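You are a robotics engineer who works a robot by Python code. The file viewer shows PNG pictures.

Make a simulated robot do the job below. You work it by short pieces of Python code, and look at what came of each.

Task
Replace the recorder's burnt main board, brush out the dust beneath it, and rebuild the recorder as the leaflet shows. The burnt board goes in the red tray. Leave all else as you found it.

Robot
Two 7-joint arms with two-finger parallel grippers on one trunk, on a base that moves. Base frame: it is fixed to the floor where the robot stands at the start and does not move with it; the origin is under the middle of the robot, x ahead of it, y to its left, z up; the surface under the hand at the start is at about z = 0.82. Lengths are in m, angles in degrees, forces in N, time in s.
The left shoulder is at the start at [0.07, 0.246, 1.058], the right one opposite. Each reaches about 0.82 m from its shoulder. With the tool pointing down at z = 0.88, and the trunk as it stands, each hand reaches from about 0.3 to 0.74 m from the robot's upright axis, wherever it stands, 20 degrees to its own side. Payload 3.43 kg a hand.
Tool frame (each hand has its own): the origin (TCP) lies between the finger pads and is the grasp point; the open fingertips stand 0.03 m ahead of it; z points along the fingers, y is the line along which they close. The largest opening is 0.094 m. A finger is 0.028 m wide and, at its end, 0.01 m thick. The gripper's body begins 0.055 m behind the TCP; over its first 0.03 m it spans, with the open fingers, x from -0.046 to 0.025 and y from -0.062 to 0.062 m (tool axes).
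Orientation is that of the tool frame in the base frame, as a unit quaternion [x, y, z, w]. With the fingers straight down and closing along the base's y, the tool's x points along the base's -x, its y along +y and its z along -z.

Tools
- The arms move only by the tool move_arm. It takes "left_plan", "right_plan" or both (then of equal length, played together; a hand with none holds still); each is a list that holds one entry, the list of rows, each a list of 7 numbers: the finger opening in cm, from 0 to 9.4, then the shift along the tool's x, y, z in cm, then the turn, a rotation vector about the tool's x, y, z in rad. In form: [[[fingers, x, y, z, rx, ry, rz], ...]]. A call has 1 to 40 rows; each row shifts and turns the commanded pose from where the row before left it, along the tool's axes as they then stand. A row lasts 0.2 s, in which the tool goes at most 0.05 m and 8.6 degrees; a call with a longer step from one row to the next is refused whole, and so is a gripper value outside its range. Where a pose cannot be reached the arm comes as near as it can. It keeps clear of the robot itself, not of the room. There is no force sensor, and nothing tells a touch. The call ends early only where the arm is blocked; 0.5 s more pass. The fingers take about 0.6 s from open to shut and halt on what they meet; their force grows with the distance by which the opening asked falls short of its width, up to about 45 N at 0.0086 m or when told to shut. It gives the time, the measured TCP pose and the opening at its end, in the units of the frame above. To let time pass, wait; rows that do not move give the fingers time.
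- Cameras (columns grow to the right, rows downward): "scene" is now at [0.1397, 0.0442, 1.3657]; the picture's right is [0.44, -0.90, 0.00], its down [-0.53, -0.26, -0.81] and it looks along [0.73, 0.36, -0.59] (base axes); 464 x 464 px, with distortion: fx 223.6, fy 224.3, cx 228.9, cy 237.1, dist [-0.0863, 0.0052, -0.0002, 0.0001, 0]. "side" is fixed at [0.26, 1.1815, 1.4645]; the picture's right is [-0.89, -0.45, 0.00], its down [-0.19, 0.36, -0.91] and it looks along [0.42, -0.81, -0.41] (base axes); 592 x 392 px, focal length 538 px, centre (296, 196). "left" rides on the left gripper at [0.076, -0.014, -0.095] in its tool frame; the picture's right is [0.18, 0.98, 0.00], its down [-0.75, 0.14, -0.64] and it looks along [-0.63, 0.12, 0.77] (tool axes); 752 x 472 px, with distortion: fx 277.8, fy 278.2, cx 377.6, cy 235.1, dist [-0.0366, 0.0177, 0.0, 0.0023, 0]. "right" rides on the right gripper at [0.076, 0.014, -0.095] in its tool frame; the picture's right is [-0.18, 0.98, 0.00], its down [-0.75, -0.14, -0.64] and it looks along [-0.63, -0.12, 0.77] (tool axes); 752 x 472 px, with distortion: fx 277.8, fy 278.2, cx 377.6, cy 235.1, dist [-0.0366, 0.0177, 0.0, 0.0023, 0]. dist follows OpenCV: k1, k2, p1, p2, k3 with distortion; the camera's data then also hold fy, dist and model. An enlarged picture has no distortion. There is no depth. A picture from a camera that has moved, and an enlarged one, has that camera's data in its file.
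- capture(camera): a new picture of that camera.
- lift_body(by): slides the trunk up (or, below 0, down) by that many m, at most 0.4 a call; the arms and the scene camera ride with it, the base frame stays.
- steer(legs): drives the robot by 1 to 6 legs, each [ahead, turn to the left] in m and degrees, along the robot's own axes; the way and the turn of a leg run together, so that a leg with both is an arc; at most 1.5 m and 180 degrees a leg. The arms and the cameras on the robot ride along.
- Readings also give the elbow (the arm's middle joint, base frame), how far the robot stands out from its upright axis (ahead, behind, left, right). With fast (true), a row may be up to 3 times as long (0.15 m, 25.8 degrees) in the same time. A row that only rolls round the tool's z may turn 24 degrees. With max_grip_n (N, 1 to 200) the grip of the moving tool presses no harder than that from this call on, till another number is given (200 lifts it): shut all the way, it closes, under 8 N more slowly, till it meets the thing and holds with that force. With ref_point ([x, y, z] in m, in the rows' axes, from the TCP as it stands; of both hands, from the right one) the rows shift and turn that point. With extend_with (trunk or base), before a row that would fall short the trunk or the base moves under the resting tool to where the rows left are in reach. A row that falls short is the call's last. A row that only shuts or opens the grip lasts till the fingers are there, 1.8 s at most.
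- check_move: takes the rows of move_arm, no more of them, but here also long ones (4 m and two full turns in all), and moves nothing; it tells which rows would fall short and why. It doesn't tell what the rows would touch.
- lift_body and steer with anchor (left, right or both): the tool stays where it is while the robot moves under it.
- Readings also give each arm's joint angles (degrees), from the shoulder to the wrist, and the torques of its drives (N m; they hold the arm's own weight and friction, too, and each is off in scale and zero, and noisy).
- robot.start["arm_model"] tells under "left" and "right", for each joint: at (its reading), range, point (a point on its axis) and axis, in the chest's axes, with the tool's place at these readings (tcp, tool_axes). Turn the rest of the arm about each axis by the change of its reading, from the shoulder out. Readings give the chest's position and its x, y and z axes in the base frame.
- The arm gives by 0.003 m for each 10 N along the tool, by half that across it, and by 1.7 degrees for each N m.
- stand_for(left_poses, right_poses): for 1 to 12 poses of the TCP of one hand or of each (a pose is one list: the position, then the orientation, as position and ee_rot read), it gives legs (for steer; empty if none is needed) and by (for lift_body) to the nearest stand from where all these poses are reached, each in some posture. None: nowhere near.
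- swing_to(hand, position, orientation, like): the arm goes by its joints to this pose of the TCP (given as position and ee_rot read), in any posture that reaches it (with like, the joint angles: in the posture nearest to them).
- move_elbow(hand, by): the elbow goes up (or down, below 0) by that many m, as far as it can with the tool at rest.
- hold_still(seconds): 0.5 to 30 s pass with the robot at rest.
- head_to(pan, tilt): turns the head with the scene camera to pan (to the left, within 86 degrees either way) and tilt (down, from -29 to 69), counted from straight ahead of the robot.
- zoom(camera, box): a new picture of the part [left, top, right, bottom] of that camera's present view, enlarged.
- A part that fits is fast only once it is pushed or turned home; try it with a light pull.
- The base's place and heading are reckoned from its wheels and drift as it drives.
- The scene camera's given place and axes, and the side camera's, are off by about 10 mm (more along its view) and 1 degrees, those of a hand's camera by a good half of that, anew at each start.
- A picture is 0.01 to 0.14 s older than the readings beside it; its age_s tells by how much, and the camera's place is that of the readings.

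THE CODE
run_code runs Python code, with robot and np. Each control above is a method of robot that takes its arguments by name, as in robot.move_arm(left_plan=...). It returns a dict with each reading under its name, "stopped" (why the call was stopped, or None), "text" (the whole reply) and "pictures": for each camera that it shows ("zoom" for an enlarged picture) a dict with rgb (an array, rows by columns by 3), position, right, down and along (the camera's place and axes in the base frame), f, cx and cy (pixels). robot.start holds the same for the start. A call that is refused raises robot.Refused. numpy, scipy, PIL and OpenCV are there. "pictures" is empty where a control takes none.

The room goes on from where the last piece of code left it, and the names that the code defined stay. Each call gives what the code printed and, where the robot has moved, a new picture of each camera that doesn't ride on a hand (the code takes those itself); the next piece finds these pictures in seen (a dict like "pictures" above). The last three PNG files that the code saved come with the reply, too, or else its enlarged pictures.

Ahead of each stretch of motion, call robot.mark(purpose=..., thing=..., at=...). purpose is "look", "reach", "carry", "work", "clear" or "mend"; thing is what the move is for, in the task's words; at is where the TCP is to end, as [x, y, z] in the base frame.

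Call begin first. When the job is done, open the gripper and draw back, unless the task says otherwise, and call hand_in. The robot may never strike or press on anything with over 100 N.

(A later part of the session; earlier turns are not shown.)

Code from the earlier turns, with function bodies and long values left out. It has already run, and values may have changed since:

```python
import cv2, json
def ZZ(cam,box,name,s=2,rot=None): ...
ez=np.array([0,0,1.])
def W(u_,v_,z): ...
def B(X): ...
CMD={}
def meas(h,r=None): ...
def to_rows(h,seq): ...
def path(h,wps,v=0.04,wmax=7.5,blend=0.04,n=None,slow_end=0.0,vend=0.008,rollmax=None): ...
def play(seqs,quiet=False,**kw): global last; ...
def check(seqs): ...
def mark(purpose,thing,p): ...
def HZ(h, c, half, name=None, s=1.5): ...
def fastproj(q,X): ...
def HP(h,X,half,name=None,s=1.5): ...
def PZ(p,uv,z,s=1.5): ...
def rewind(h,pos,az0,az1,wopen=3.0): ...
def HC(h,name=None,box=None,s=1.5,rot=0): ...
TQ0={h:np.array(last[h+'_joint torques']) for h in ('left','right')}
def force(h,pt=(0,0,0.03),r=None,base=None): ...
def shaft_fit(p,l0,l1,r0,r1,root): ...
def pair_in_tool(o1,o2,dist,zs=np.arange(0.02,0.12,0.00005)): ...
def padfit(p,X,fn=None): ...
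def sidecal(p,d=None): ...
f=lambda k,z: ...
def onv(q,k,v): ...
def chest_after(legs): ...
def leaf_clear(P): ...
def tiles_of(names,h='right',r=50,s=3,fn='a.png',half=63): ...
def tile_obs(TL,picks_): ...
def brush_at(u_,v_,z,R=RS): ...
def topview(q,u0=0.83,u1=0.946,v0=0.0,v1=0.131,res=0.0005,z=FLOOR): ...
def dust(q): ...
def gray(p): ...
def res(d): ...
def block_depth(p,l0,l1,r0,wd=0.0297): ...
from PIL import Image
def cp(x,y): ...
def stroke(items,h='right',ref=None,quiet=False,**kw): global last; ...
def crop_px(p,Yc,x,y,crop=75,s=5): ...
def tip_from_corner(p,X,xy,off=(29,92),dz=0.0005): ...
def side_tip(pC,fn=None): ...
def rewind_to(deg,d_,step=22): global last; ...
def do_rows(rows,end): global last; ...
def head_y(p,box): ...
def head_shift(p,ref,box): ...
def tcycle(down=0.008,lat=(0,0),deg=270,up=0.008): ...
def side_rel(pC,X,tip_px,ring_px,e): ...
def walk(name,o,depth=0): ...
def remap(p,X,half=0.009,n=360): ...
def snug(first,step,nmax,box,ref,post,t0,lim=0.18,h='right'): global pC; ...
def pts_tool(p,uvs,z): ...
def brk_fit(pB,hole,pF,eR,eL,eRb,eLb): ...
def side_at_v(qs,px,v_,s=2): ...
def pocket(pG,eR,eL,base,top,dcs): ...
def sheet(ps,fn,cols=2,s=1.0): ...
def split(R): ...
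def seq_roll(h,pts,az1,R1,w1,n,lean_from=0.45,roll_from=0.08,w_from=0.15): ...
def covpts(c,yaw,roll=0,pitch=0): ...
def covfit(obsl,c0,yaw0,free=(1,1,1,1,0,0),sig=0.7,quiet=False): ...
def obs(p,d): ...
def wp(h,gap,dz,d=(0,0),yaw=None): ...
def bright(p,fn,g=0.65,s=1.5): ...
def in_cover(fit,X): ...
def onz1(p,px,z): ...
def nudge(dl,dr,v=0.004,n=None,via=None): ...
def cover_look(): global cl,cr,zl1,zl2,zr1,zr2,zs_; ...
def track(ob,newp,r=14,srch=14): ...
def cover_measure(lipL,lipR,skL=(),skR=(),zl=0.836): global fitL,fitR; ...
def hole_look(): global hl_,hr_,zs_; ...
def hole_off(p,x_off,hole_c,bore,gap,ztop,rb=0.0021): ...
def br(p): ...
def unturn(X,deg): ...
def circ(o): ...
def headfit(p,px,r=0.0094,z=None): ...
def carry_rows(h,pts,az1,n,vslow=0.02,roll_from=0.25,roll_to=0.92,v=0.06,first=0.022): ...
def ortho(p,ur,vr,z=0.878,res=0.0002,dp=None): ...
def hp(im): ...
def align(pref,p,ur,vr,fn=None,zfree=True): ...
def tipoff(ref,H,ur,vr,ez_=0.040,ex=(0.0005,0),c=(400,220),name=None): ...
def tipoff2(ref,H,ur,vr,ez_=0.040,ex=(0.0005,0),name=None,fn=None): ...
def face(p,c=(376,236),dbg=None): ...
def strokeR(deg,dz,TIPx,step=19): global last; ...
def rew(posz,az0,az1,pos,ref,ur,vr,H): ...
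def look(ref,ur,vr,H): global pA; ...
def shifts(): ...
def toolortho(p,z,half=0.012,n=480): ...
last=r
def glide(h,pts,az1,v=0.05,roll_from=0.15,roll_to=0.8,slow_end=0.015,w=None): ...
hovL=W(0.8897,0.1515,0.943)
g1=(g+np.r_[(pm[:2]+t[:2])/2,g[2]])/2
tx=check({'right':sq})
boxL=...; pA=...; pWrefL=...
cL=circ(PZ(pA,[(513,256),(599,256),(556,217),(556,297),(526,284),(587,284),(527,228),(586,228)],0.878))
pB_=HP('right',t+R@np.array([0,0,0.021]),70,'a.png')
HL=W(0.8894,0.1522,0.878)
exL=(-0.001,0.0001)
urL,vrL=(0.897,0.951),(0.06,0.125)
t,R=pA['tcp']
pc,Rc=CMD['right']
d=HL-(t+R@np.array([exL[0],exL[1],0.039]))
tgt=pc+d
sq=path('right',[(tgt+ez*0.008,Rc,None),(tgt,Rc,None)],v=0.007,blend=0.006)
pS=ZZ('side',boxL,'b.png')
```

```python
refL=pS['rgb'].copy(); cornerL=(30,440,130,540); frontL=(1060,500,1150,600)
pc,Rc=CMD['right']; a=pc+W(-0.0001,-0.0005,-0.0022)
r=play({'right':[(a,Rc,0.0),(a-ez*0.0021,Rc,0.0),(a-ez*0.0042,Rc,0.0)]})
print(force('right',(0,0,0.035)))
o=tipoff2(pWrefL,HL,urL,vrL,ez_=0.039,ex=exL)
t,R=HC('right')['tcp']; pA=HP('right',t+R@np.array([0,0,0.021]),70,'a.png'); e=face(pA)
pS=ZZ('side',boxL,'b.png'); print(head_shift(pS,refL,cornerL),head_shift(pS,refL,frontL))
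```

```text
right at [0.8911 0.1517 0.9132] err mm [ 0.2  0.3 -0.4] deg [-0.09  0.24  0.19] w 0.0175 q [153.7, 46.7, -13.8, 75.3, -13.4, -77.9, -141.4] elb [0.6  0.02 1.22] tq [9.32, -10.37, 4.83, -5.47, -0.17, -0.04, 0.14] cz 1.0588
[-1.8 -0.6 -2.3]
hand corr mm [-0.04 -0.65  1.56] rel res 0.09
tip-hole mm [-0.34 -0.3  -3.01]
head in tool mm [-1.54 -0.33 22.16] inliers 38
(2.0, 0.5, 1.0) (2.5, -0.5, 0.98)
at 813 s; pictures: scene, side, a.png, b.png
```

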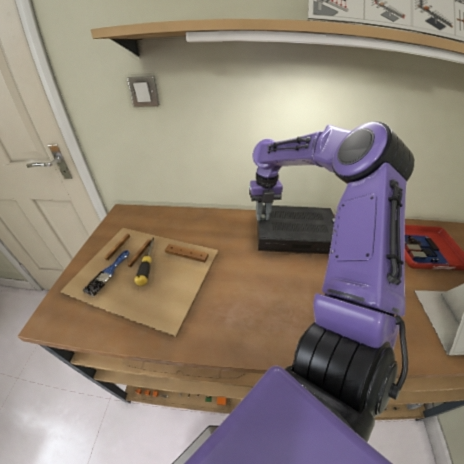

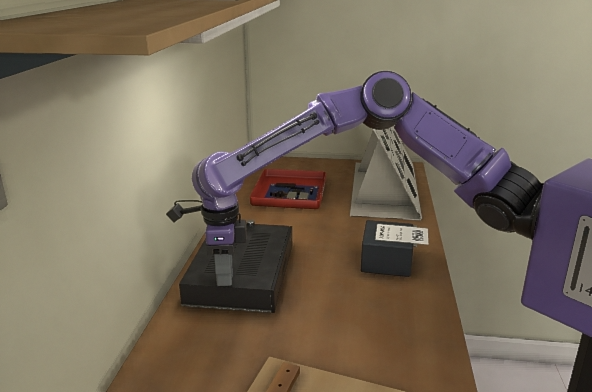

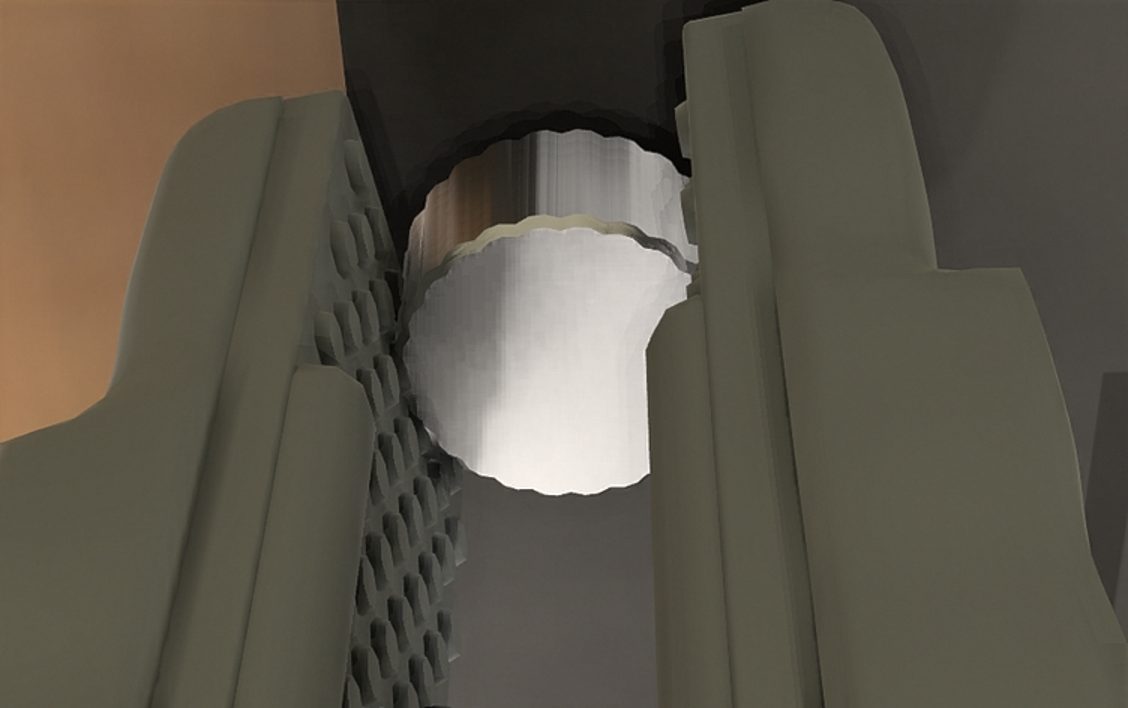

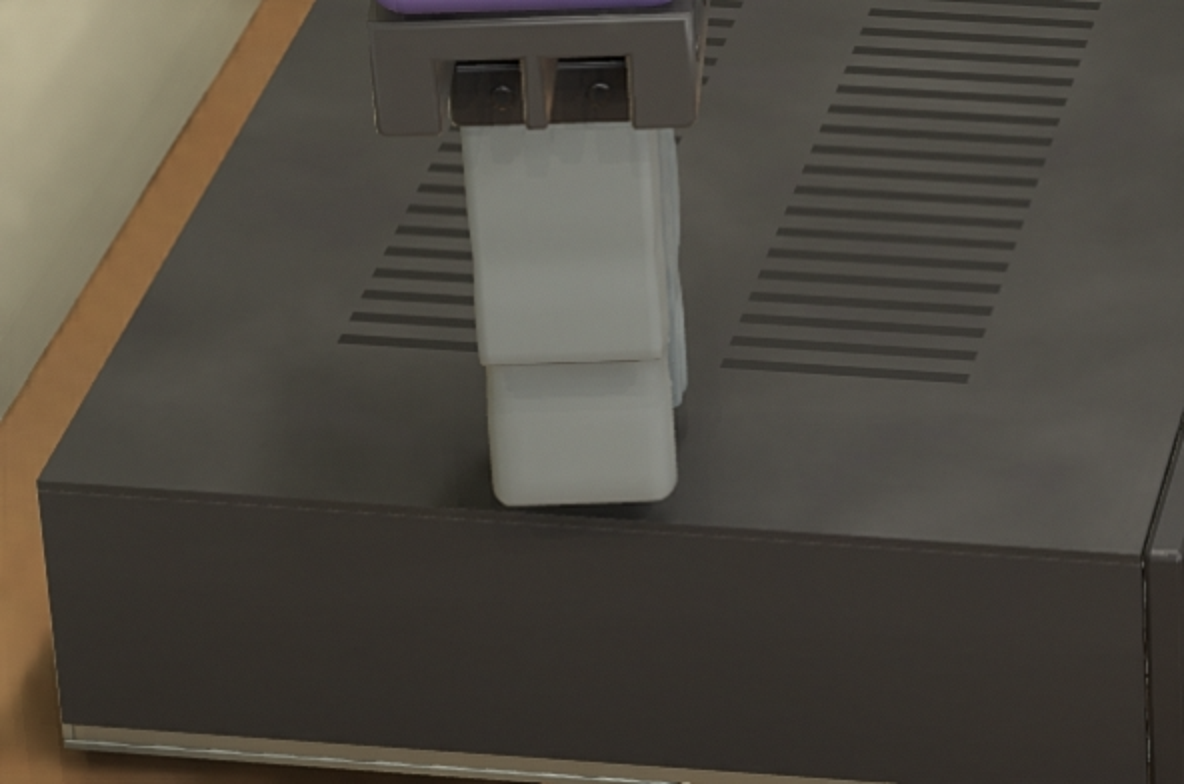

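```python
TIP=np.array([-0.0007,0,0.030]); refL=pS['rgb'].copy()
mark('work','thumb screw',CMD['right'][0]-ez*0.0008)
r=stroke([('roll',-322,18,-0.0009)],fast=True); total=322
def shifts():
    pS=robot.zoom(camera='side',box=boxL)['pictures']['zoom']; sh=(head_shift(pS,refL,cornerL),head_shift(pS,refL,frontL)); print(total,sh); return sh
sh=shifts()
o=tipoff2(pWrefL,HL,urL,vrL,ez_=0.039,ex=(-0.0007,0),name='b.png',fn='c.png')
t,R=HC('right')['tcp']; pA=HP('right',t+R@np.array([0,0,0.021]),70,'a.png')
print([l for l in last['text'].split('\n') if 'allow' in l])
```

```text
right at [0.8905 0.1525 0.9127] err mm [-0.2  0.8  0. ] deg [ 0.03 -0.11  0.1 ] w 0.0175 q [125.3, 9.4, -56.1, 75.7, 65.3, -80.2, 139.5] elb [0.58 0.22 1.21] tq [12.47, -4.3, -3.14, -4.32, -0.06, 0.15, 0.22] cz 1.0579
az 48.0 force [ 1.3 -4.7  3.6]
322 ((0.0, 0.0, 1.0), (0.0, 0.0, 1.0))
hand corr mm [-1.05 -0.28  0.25] rel res 0.13
tip-hole mm [ 0.39 -0.15 -3.48]
["right joints allow a turn about the tool's z of: [30.0, -360.0]"]
at 817 s; pictures: scene, side, b.png, c.png, a.png
```

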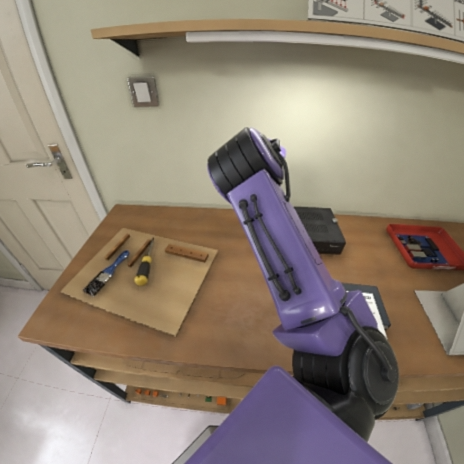

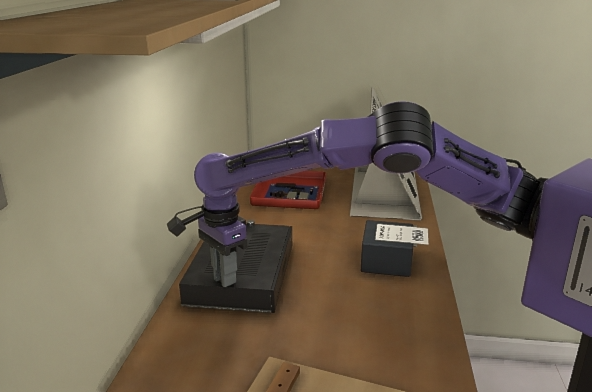

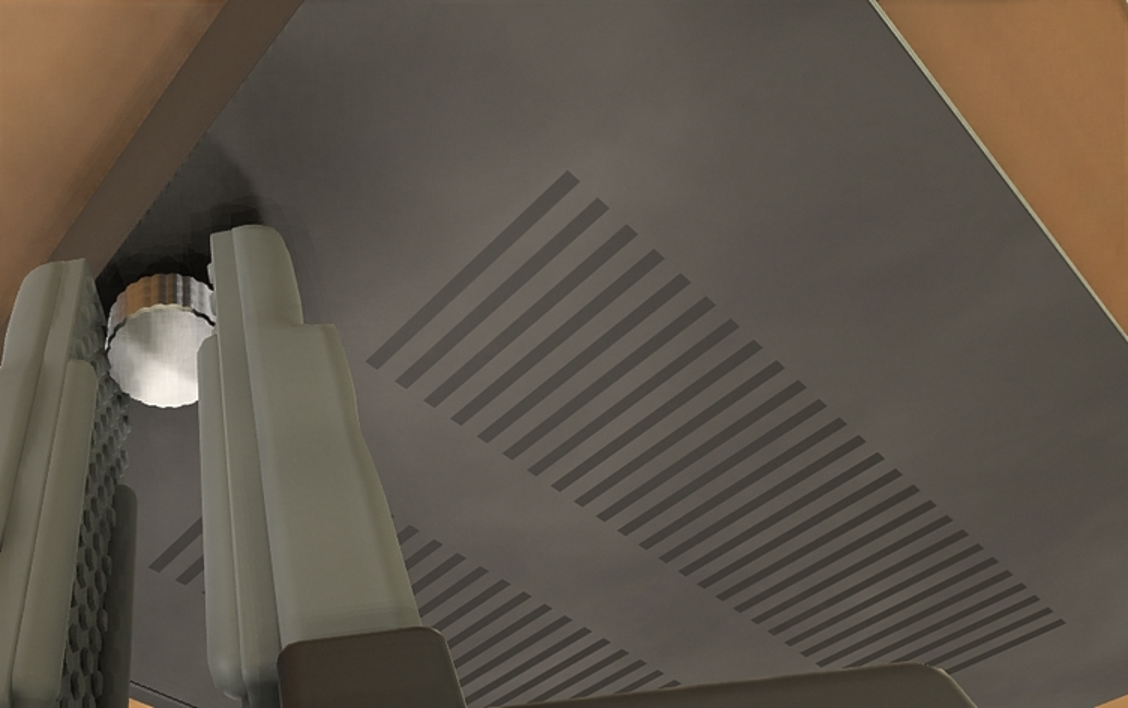

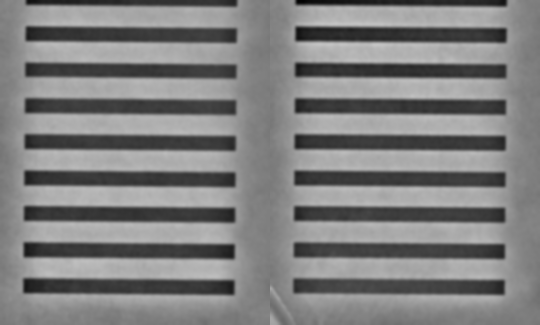

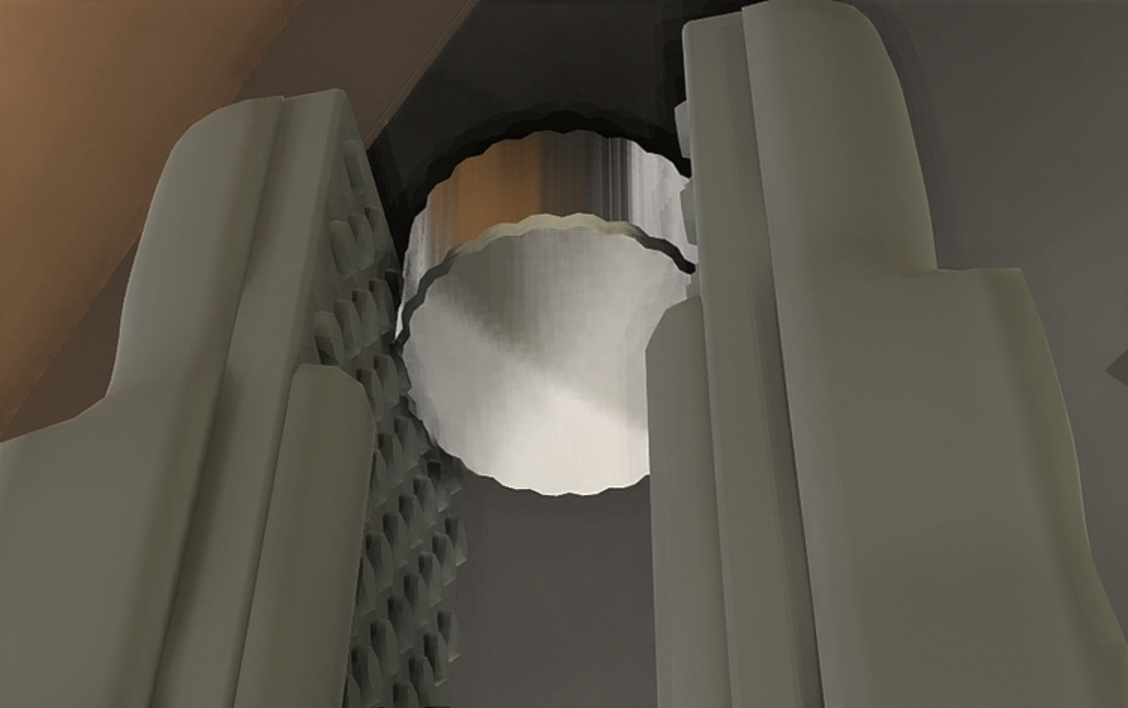

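```python
pc,Rc=CMD['right']; posL=pc+Rc@TIP; print(B(posL))
e=rew(0.9130,48,378,posL,pWrefL,urL,vrL,HL)
```

```text
[0.8902 0.1512 0.8827]
right at [0.891  0.1519 0.9118] err mm [ 0.8  0.7 -1.2] deg [-0.34  0.12  0.24] w 0.0306 q [154.1, 48.3, -12.4, 75.5, -15.9, -78.6, -147.9] elb [0.6  0.02 1.21] tq [11.81, -11.5, 6.11, -5.97, -0.25, 0.08, 0.1] cz 1.0585
hand corr mm [-0.03  0.33 -0.33] rel res 0.17
head in tool mm [-1.32 -1.17 20.1 ] inliers 57
head top - hole mm [-0.47  0.02 13.71]
at 822 s; pictures: scene, side, a.png, c.png
```

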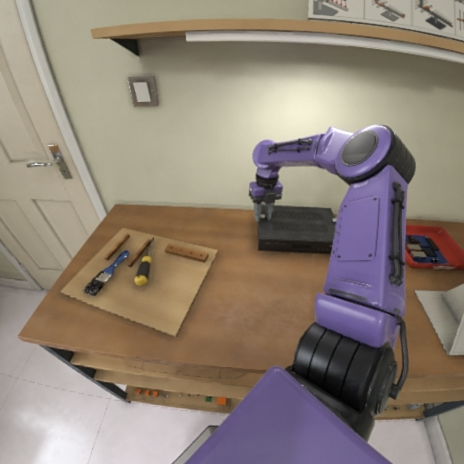

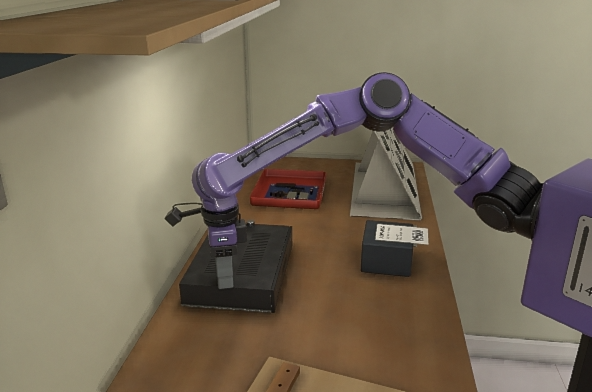

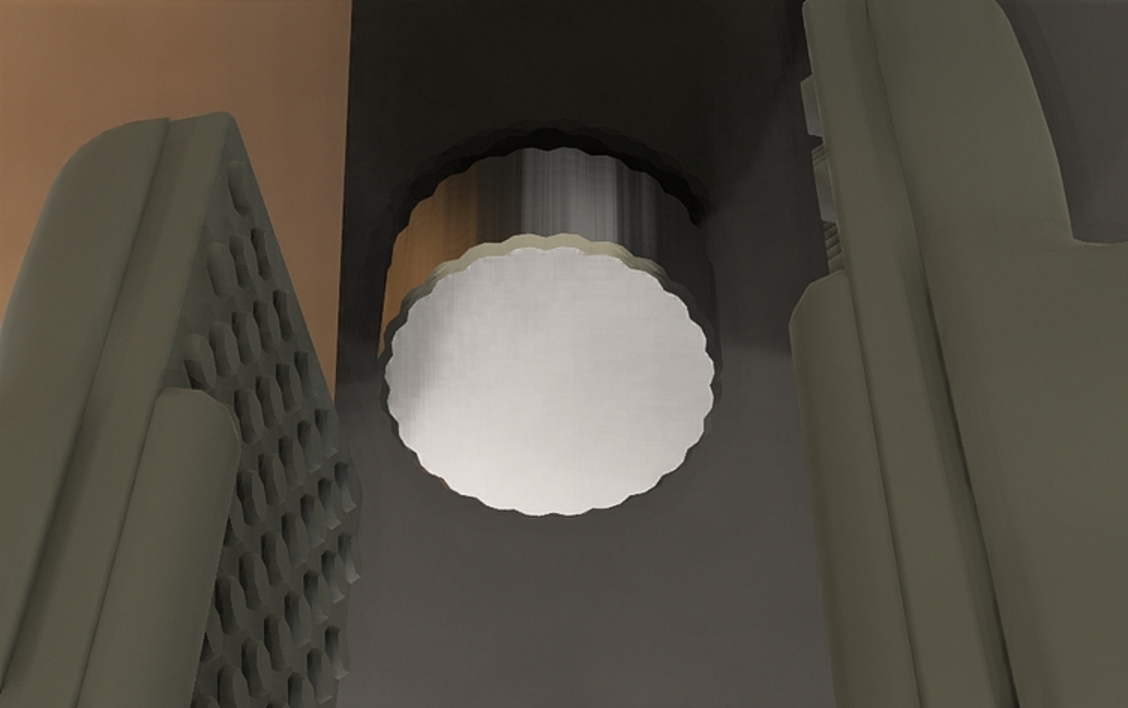

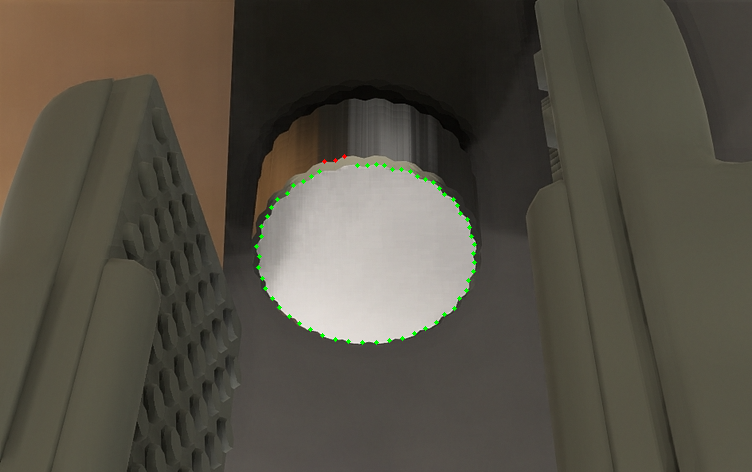

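```python
def strokeC(deg,dz,e,step=19):
    global TIP
    pc,Rc=CMD['right']; ex=e[0]+0.0005; ey=e[1]+0.0002
    ey=0.0 if abs(ey)<0.0005 else ey*0.8
    g=pc+Rc@np.array([0,ey,0]); TIP=np.array([ex*0.8,0,0.03])
    mark('work','thumb screw',g+ez*dz)
    play({'right':[(g,Rc,2.3),(g,Rc,0.0)]},quiet=True)
    return stroke([('roll',-deg,step,dz)],ref=TIP,fast=True)
r=strokeC(330,-0.0008,e); total+=330; sh=shifts()
pc,Rc=CMD['right']; posL=pc+Rc@TIP; print(B(posL))
if last['right_joint torques'][6]<0.35 and not r['stopped'] and max(abs(sh[0][0]),abs(sh[1][0]))<6:
    e=rew(0.9127,48,378,posL,pWrefL,urL,vrL,HL)
```

```text
right at [0.8886 0.1525 0.9113] err mm [-1.2  0.2 -0.9] deg [-0.22 -0.05  0.1 ] w 0.0173 q [125.1, 9.0, -56.3, 76.2, 65.5, -79.9, 139.2] elb [0.58 0.22 1.21] tq [13.75, -6.17, -2.61, -4.62, 0.17, -0.36, 0.21] cz 1.0587
az 48.0 force [-1.8 -2.5  7.2]
652 ((0.0, 0.5, 0.99), (0.0, 0.5, 0.99))
[0.8894 0.1518 0.8822]
right at [0.8897 0.152  0.9118] err mm [ 0.3  0.2 -0.9] deg [-0.23  0.    0.24] w 0.0304 q [154.1, 47.0, -13.9, 76.1, -14.4, -77.3, -149.1] elb [0.6  0.02 1.22] tq [11.6, -11.07, 5.77, -6.16, -0.23, 0.17, 0.15] cz 1.0586
hand corr mm [ 0.21 -1.12  0.27] rel res 0.14
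head in tool mm [-0.21 -0.49 20.49] inliers 54
head top - hole mm [-0.43  0.04 13.29]
at 831 s; pictures: scene, side, a.png, c.png
```

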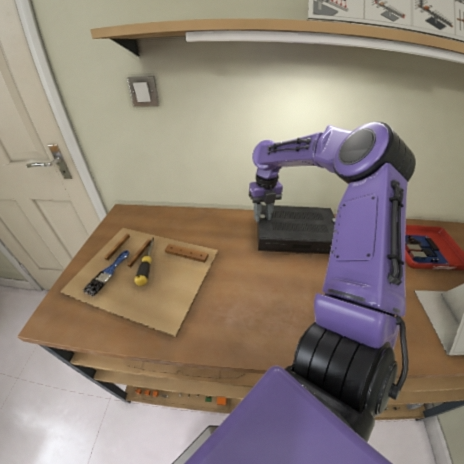

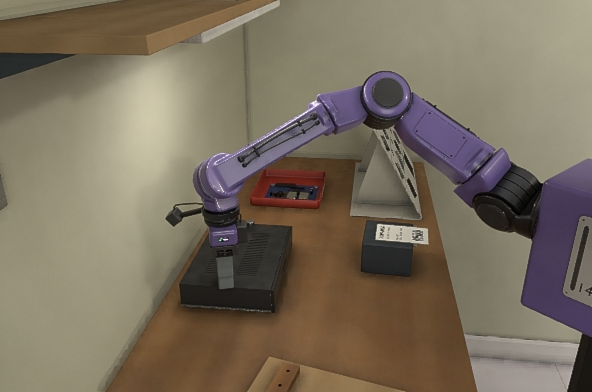

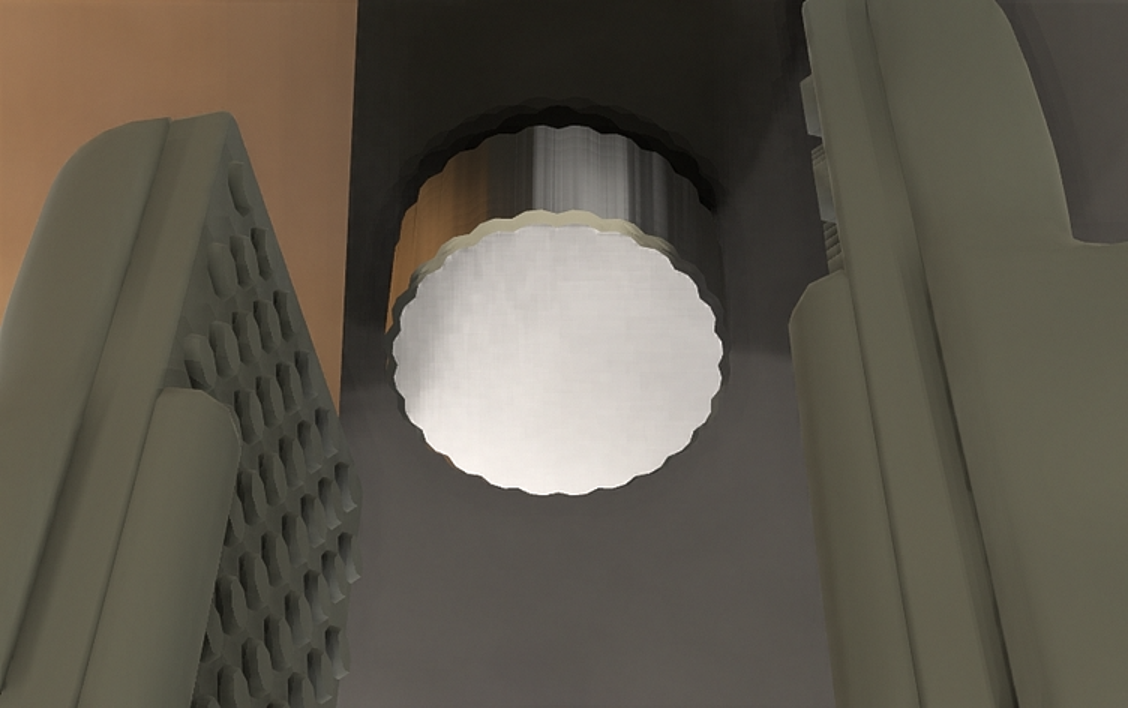

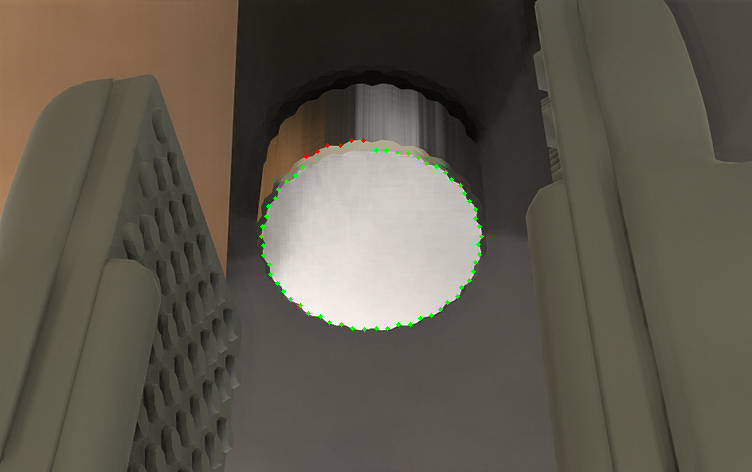

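```python
r=strokeC(330,-0.0013,e); total+=330; sh=shifts()
pc,Rc=CMD['right']; posL=pc+Rc@TIP; print(B(posL))
if last['right_joint torques'][6]<0.35 and not r['stopped'] and max(abs(sh[0][0]),abs(sh[1][0]))<6:
    e=rew(0.9124,48,378,posL,pWrefL,urL,vrL,HL)
```

```text
right at [0.8902 0.1513 0.9114] err mm [ 0.8 -0.4 -0. ] deg [ 0.17 -0.2  -0.06] w 0.0174 q [125.7, 9.3, -55.9, 76.4, 64.8, -79.5, 139.1] elb [0.57 0.21 1.21] tq [13.76, -4.59, -3.58, -4.77, -0.27, -0.53, 0.2] cz 1.0574
az 48.0 force [-2.2 -4.8  8.2]
982 ((0.0, 0.0, 1.0), (0.0, 0.0, 0.99))
[0.8896 0.1518 0.8814]
right at [0.8907 0.1512 0.9111] err mm [ 1.1 -0.7 -1.3] deg [-0.12 -0.23  0.34] w 0.0301 q [154.1, 46.9, -14.0, 76.1, -14.4, -76.8, -149.3] elb [0.6  0.02 1.22] tq [11.74, -10.98, 5.8, -5.5, -0.21, 0.19, 0.06] cz 1.0584
hand corr mm [ 0.13 -0.95 -0.27] rel res 0.15
head in tool mm [-0.74 -0.58 19.95] inliers 53
head top - hole mm [-0.23  0.05 12.68]
at 841 s; pictures: scene, side, a.png, c.png
```

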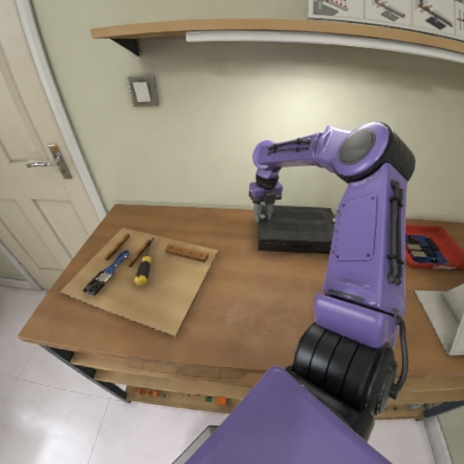

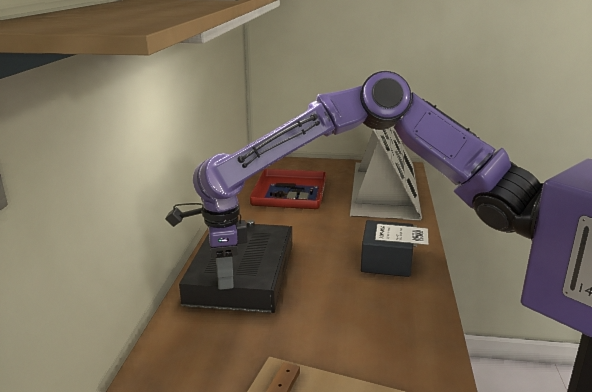

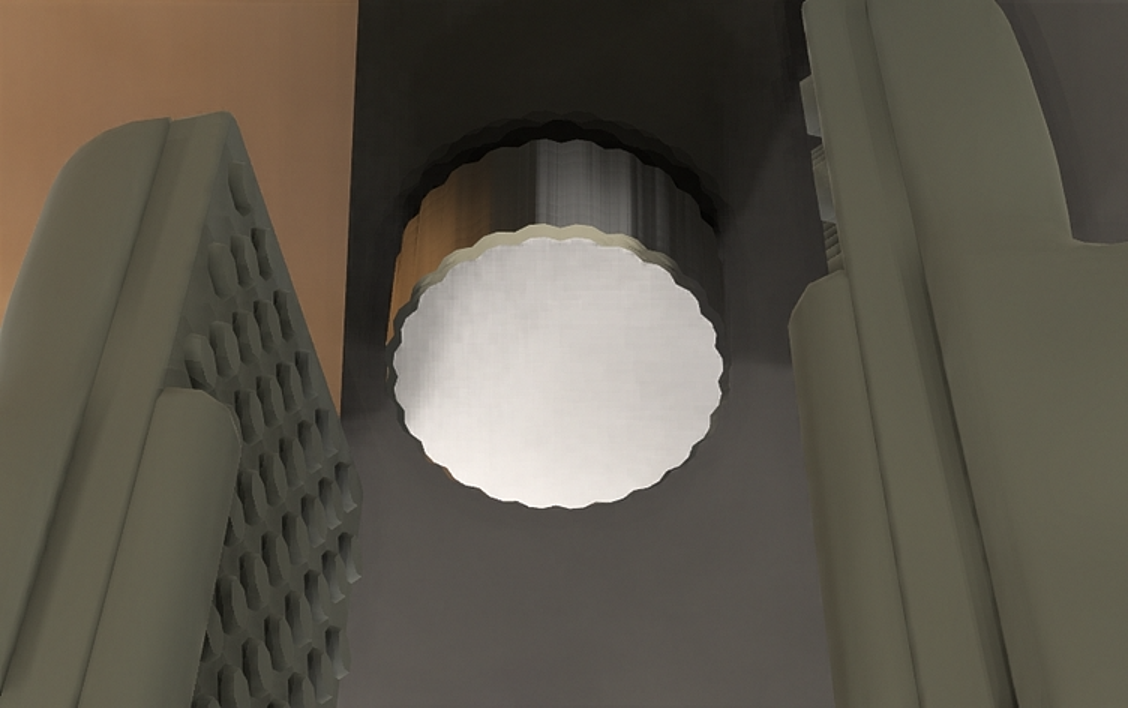

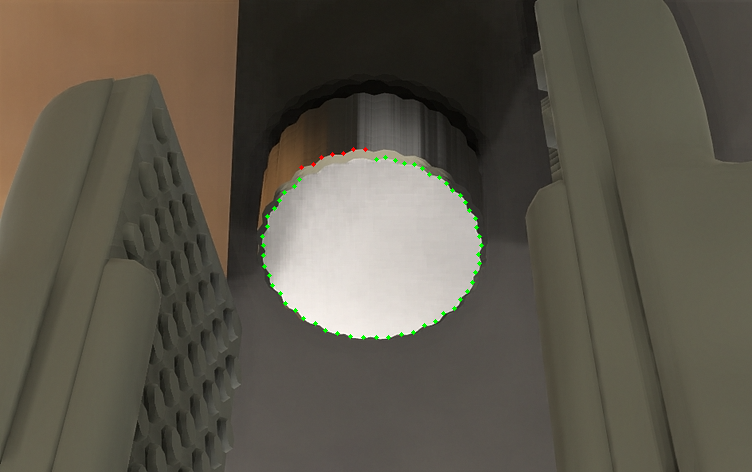

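```python
r=strokeC(330,-0.0013,e); total+=330; sh=shifts()
pc,Rc=CMD['right']; posL=pc+Rc@TIP; print(B(posL))
if last['right_joint torques'][6]<0.35 and not r['stopped'] and max(abs(sh[0][0]),abs(sh[1][0]))<6:
    p_=np.array([posL[0],posL[1],0.9122]); mark('work','thumb screw',p_)
    r=play({'right':rewind('right',p_,48,320)},fast=True)
    t,R=HC('right')['tcp']; pA=HP('right',t+R@np.array([0,0,0.021]),70,'a.png'); e=face(pA,dbg='c.png')
```

```text
right at [0.8901 0.1522 0.9113] err mm [0.6 0.3 0.2] deg [ 0.05 -0.22 -0.06] w 0.0171 q [124.8, 8.9, -56.6, 76.1, 66.4, -80.2, 138.9] elb [0.58 0.22 1.21] tq [12.93, -4.28, -3.23, -4.05, -0.19, -0.35, 0.22] cz 1.0582
az 48.0 force [-1.3 -4.7  5.7]
1312 ((0.0, 0.5, 0.99), (0.5, 0.0, 0.98))
[0.8894 0.1518 0.8811]
right at [0.8878 0.1509 0.9097] err mm [-1.6 -0.9 -2.5] deg [-0.24  0.27  0.12] w 0.0303 q [148.5, 35.7, -24.1, 75.7, 3.5, -71.8, -103.4] elb [0.59 0.07 1.24] tq [12.32, -9.69, 3.14, -6.43, -0.28, 0.28, 0.09] cz 1.0584
head in tool mm [ 0.08 -0.32 19.44] inliers 45
at 850 s; pictures: scene, side, a.png, c.png
```

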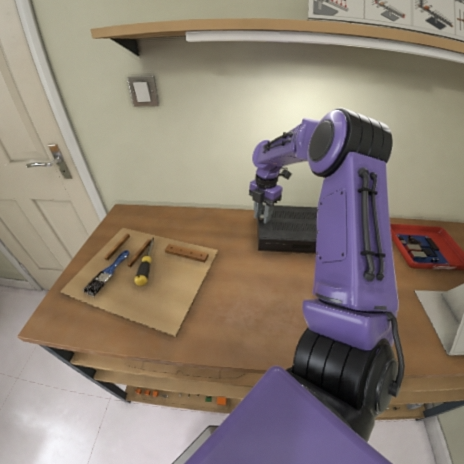

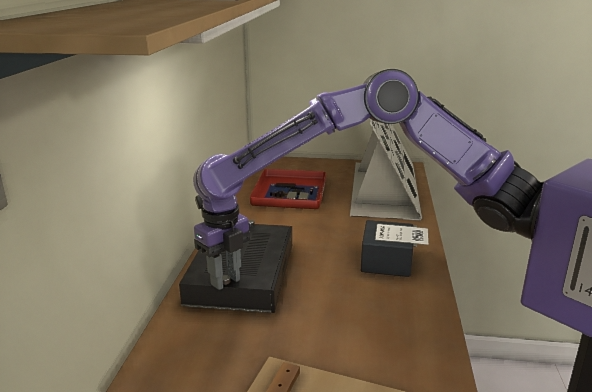

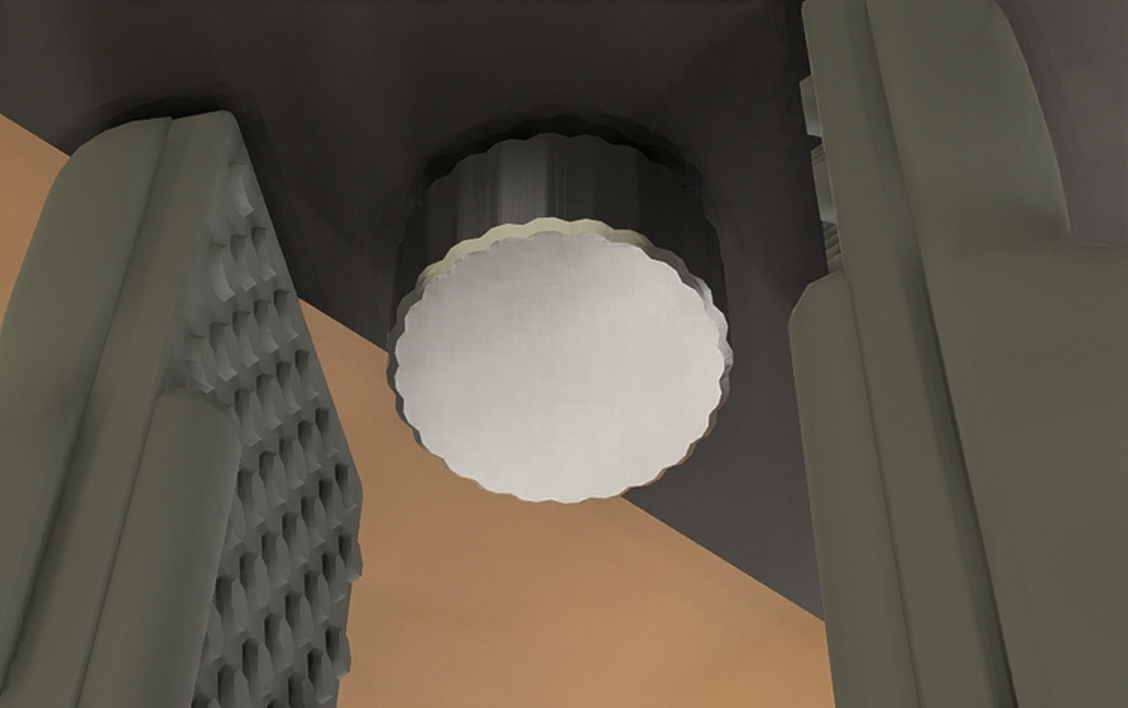

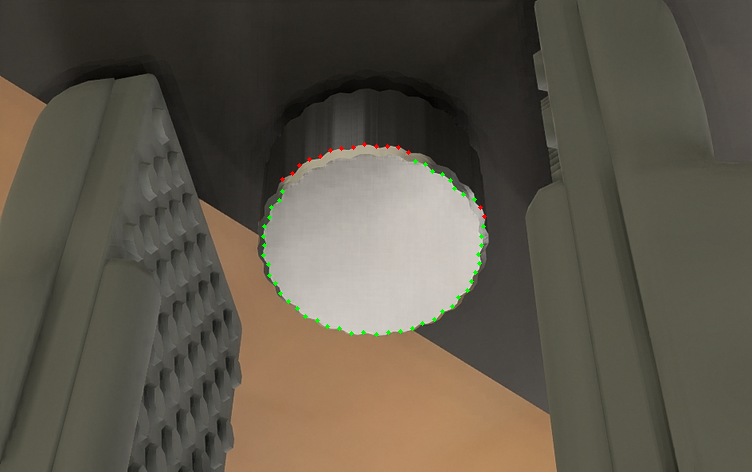

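```python
pc,Rc=CMD['right']; TIP=np.array([0.0002,0,0.03]); mark('work','thumb screw',pc-ez*0.0008)
play({'right':[(pc,Rc,2.3),(pc,Rc,0.0)]},quiet=True,max_grip_n=200)
r=stroke([('roll',-140,19,-0.0008)],ref=TIP,fast=True); total+=140; sh=shifts()
refL2=robot.zoom(camera='side',box=boxL)['pictures']['zoom']['rgb'].copy()
tot=snug(30,25,2,boxL,refL2,cornerL,0.19,lim=0.45); total+=tot; print(total); sh=shifts()
t,R=HC('right')['tcp']; pK0=HP('right',t+R@np.array([0,0,0.024]),63,'a.png')
```

```text
right at [0.8876 0.1508 0.9093] err mm [-2.2 -0.8 -2.1] deg [-0.02 -0.11  0.43] w 0.0172 q [134.6, 16.7, -44.8, 76.4, 44.4, -72.8, 13.4] elb [0.58 0.17 1.23] tq [13.91, -7.58, -2.25, -5.81, -0.25, -0.18, 0.35] cz 1.0575
az 180.0 force [-1.  -4.1  5.7]
1452 ((0.5, 0.5, 0.99), (0.5, 0.5, 0.98))
30 az 150 meas 150.4 tq7 0.55 post (0.0, 0.0, 1.0) w 0.0169 q7 41.4 None
55 az 125 meas 125.7 tq7 0.53 post (0.0, 0.0, 1.0) w 0.0174 q7 64.9 None
1507
1507 ((0.5, 0.5, 0.99), (0.5, 0.5, 0.98))
at 856 s; pictures: scene, side, a.png
```

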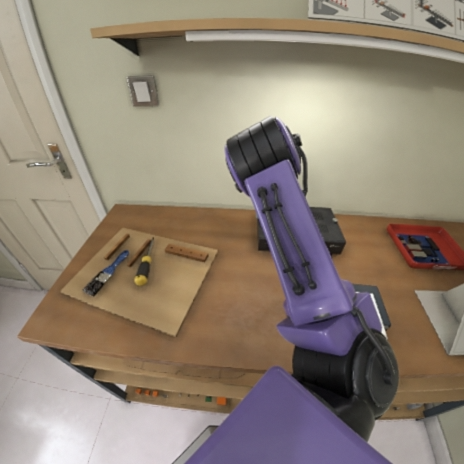

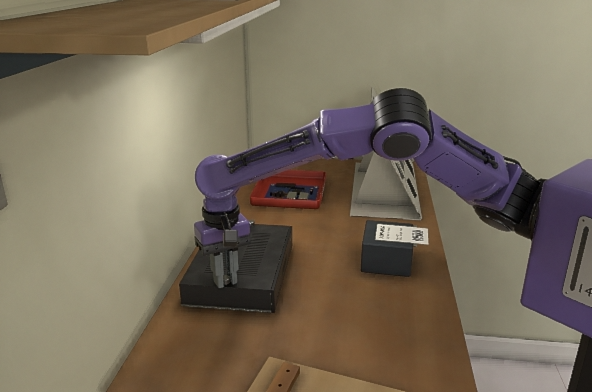

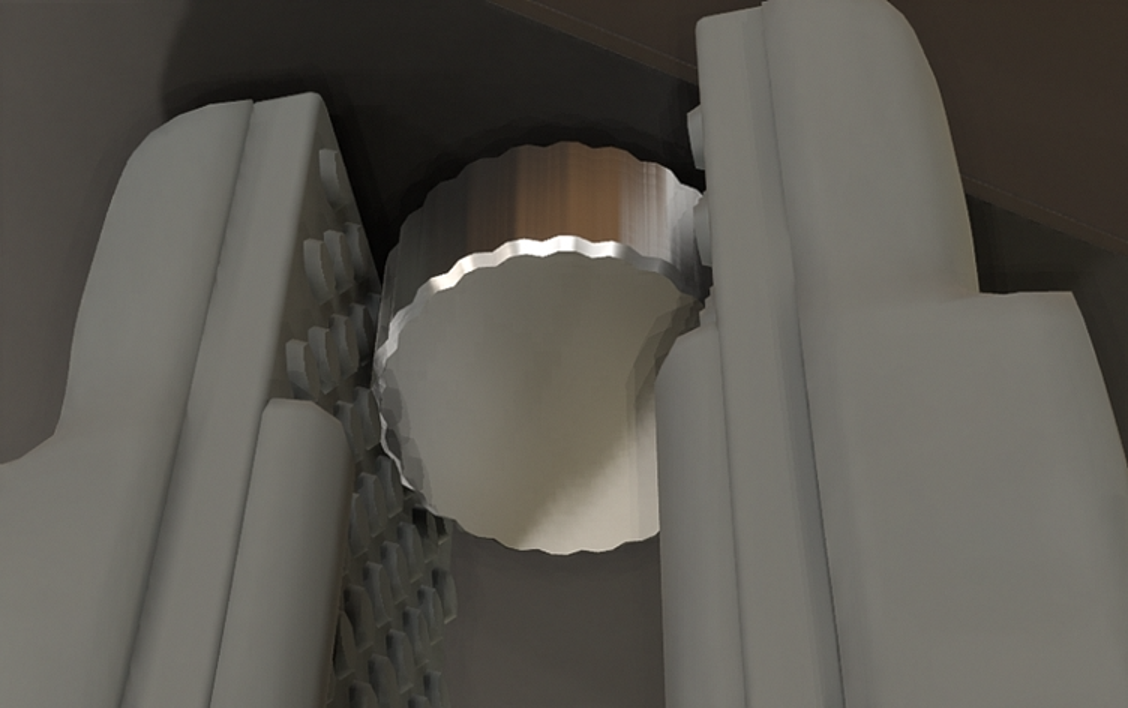

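```python
pc,Rc=CMD['right']; endp=W(0.72,0.03,1.03)
mark('clear','thumb screw',endp)
sq0=[(pc,Rc,3.2),(pc+ez*0.001,Rc,3.4)]
r=play({'right':sq0},quiet=True)
sq=glide('right',[pc+ez*0.06,endp],165,v=0.04,roll_from=0.25,roll_to=1.0,slow_end=0.0,w=6.0)
tx=check({'right':sq}); print(len(sq),tx,np.abs(np.degrees(np.array(to_rows('right',sq))[:,6])).max())
if 'every row' in tx:
    r=play({'right':sq})
    p=HC('right','a.png')
    pS=ZZ('side',[165,205,315,320],'b.png')
```

```text
10 every row is in reach 6.6666666666666945
right at [0.7188 0.0301 1.0273] err mm [-1.2  0.1 -2.7] deg [-0.18 -0.18  0.09] w 0.0604 q [157.0, -7.7, -70.8, 114.4, 48.9, -79.2, 6.3] elb [0.44 0.18 1.32] tq [6.46, -5.75, -2.32, -6.54, -0.08, 0.09, 0.18] cz 1.0575
at 861 s; pictures: scene, side, a.png, b.png
```

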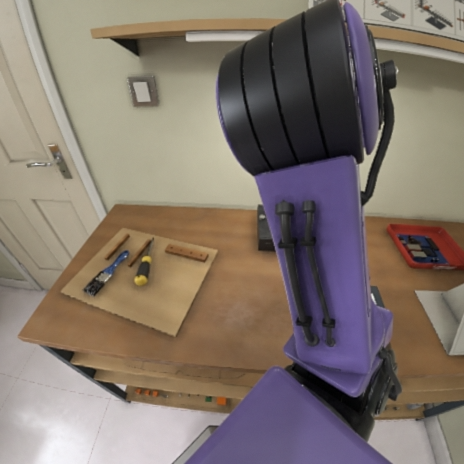

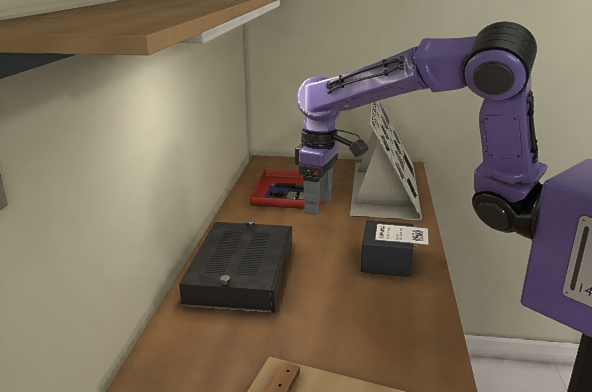

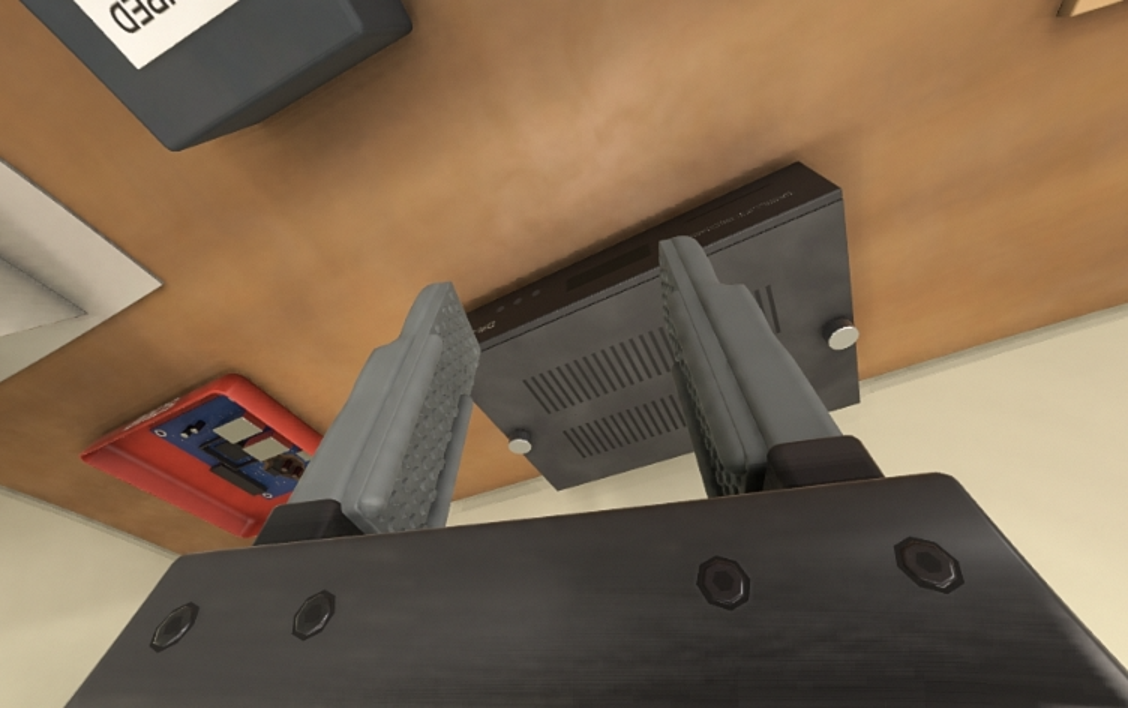

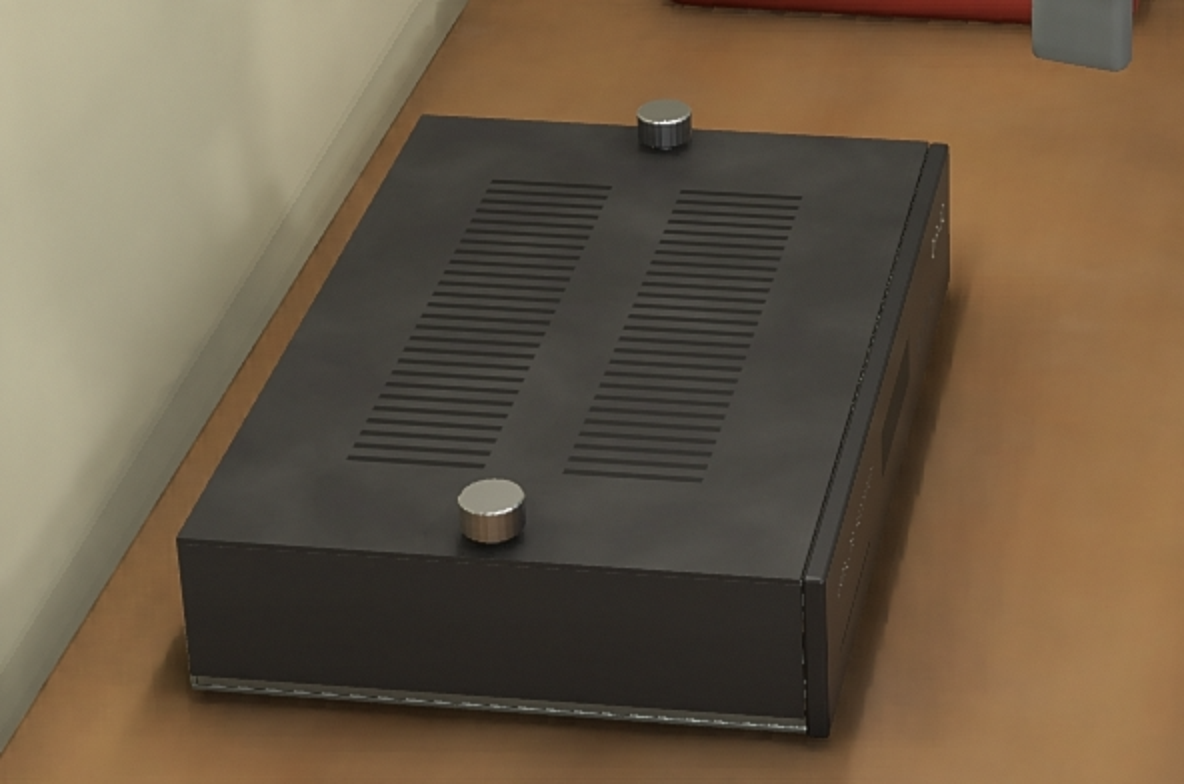

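```python
s0=robot.start['pictures']['side']['rgb']; s1=robot.capture(camera='side')['pictures']['side']['rgb']
a=np.hstack([s0[80:392,150:470],s1[80:392,150:470]]); Image.fromarray(cv2.resize(a,None,fx=2.2,fy=2.2,interpolation=cv2.INTER_CUBIC)).save('a.png')
ZZ('scene',[40,200,240,350],'b.png')
HZ('right',(210,450),120,'c.png')
print(last['left_width'],last['right_width'],B(meas('left')[0]),B(meas('right')[0]))
```

```text
0.092 0.0604 [0.3609 0.6968 1.0211] [0.7188 0.0301 1.0273]
at 861 s; pictures: a.png, b.png, c.png
```

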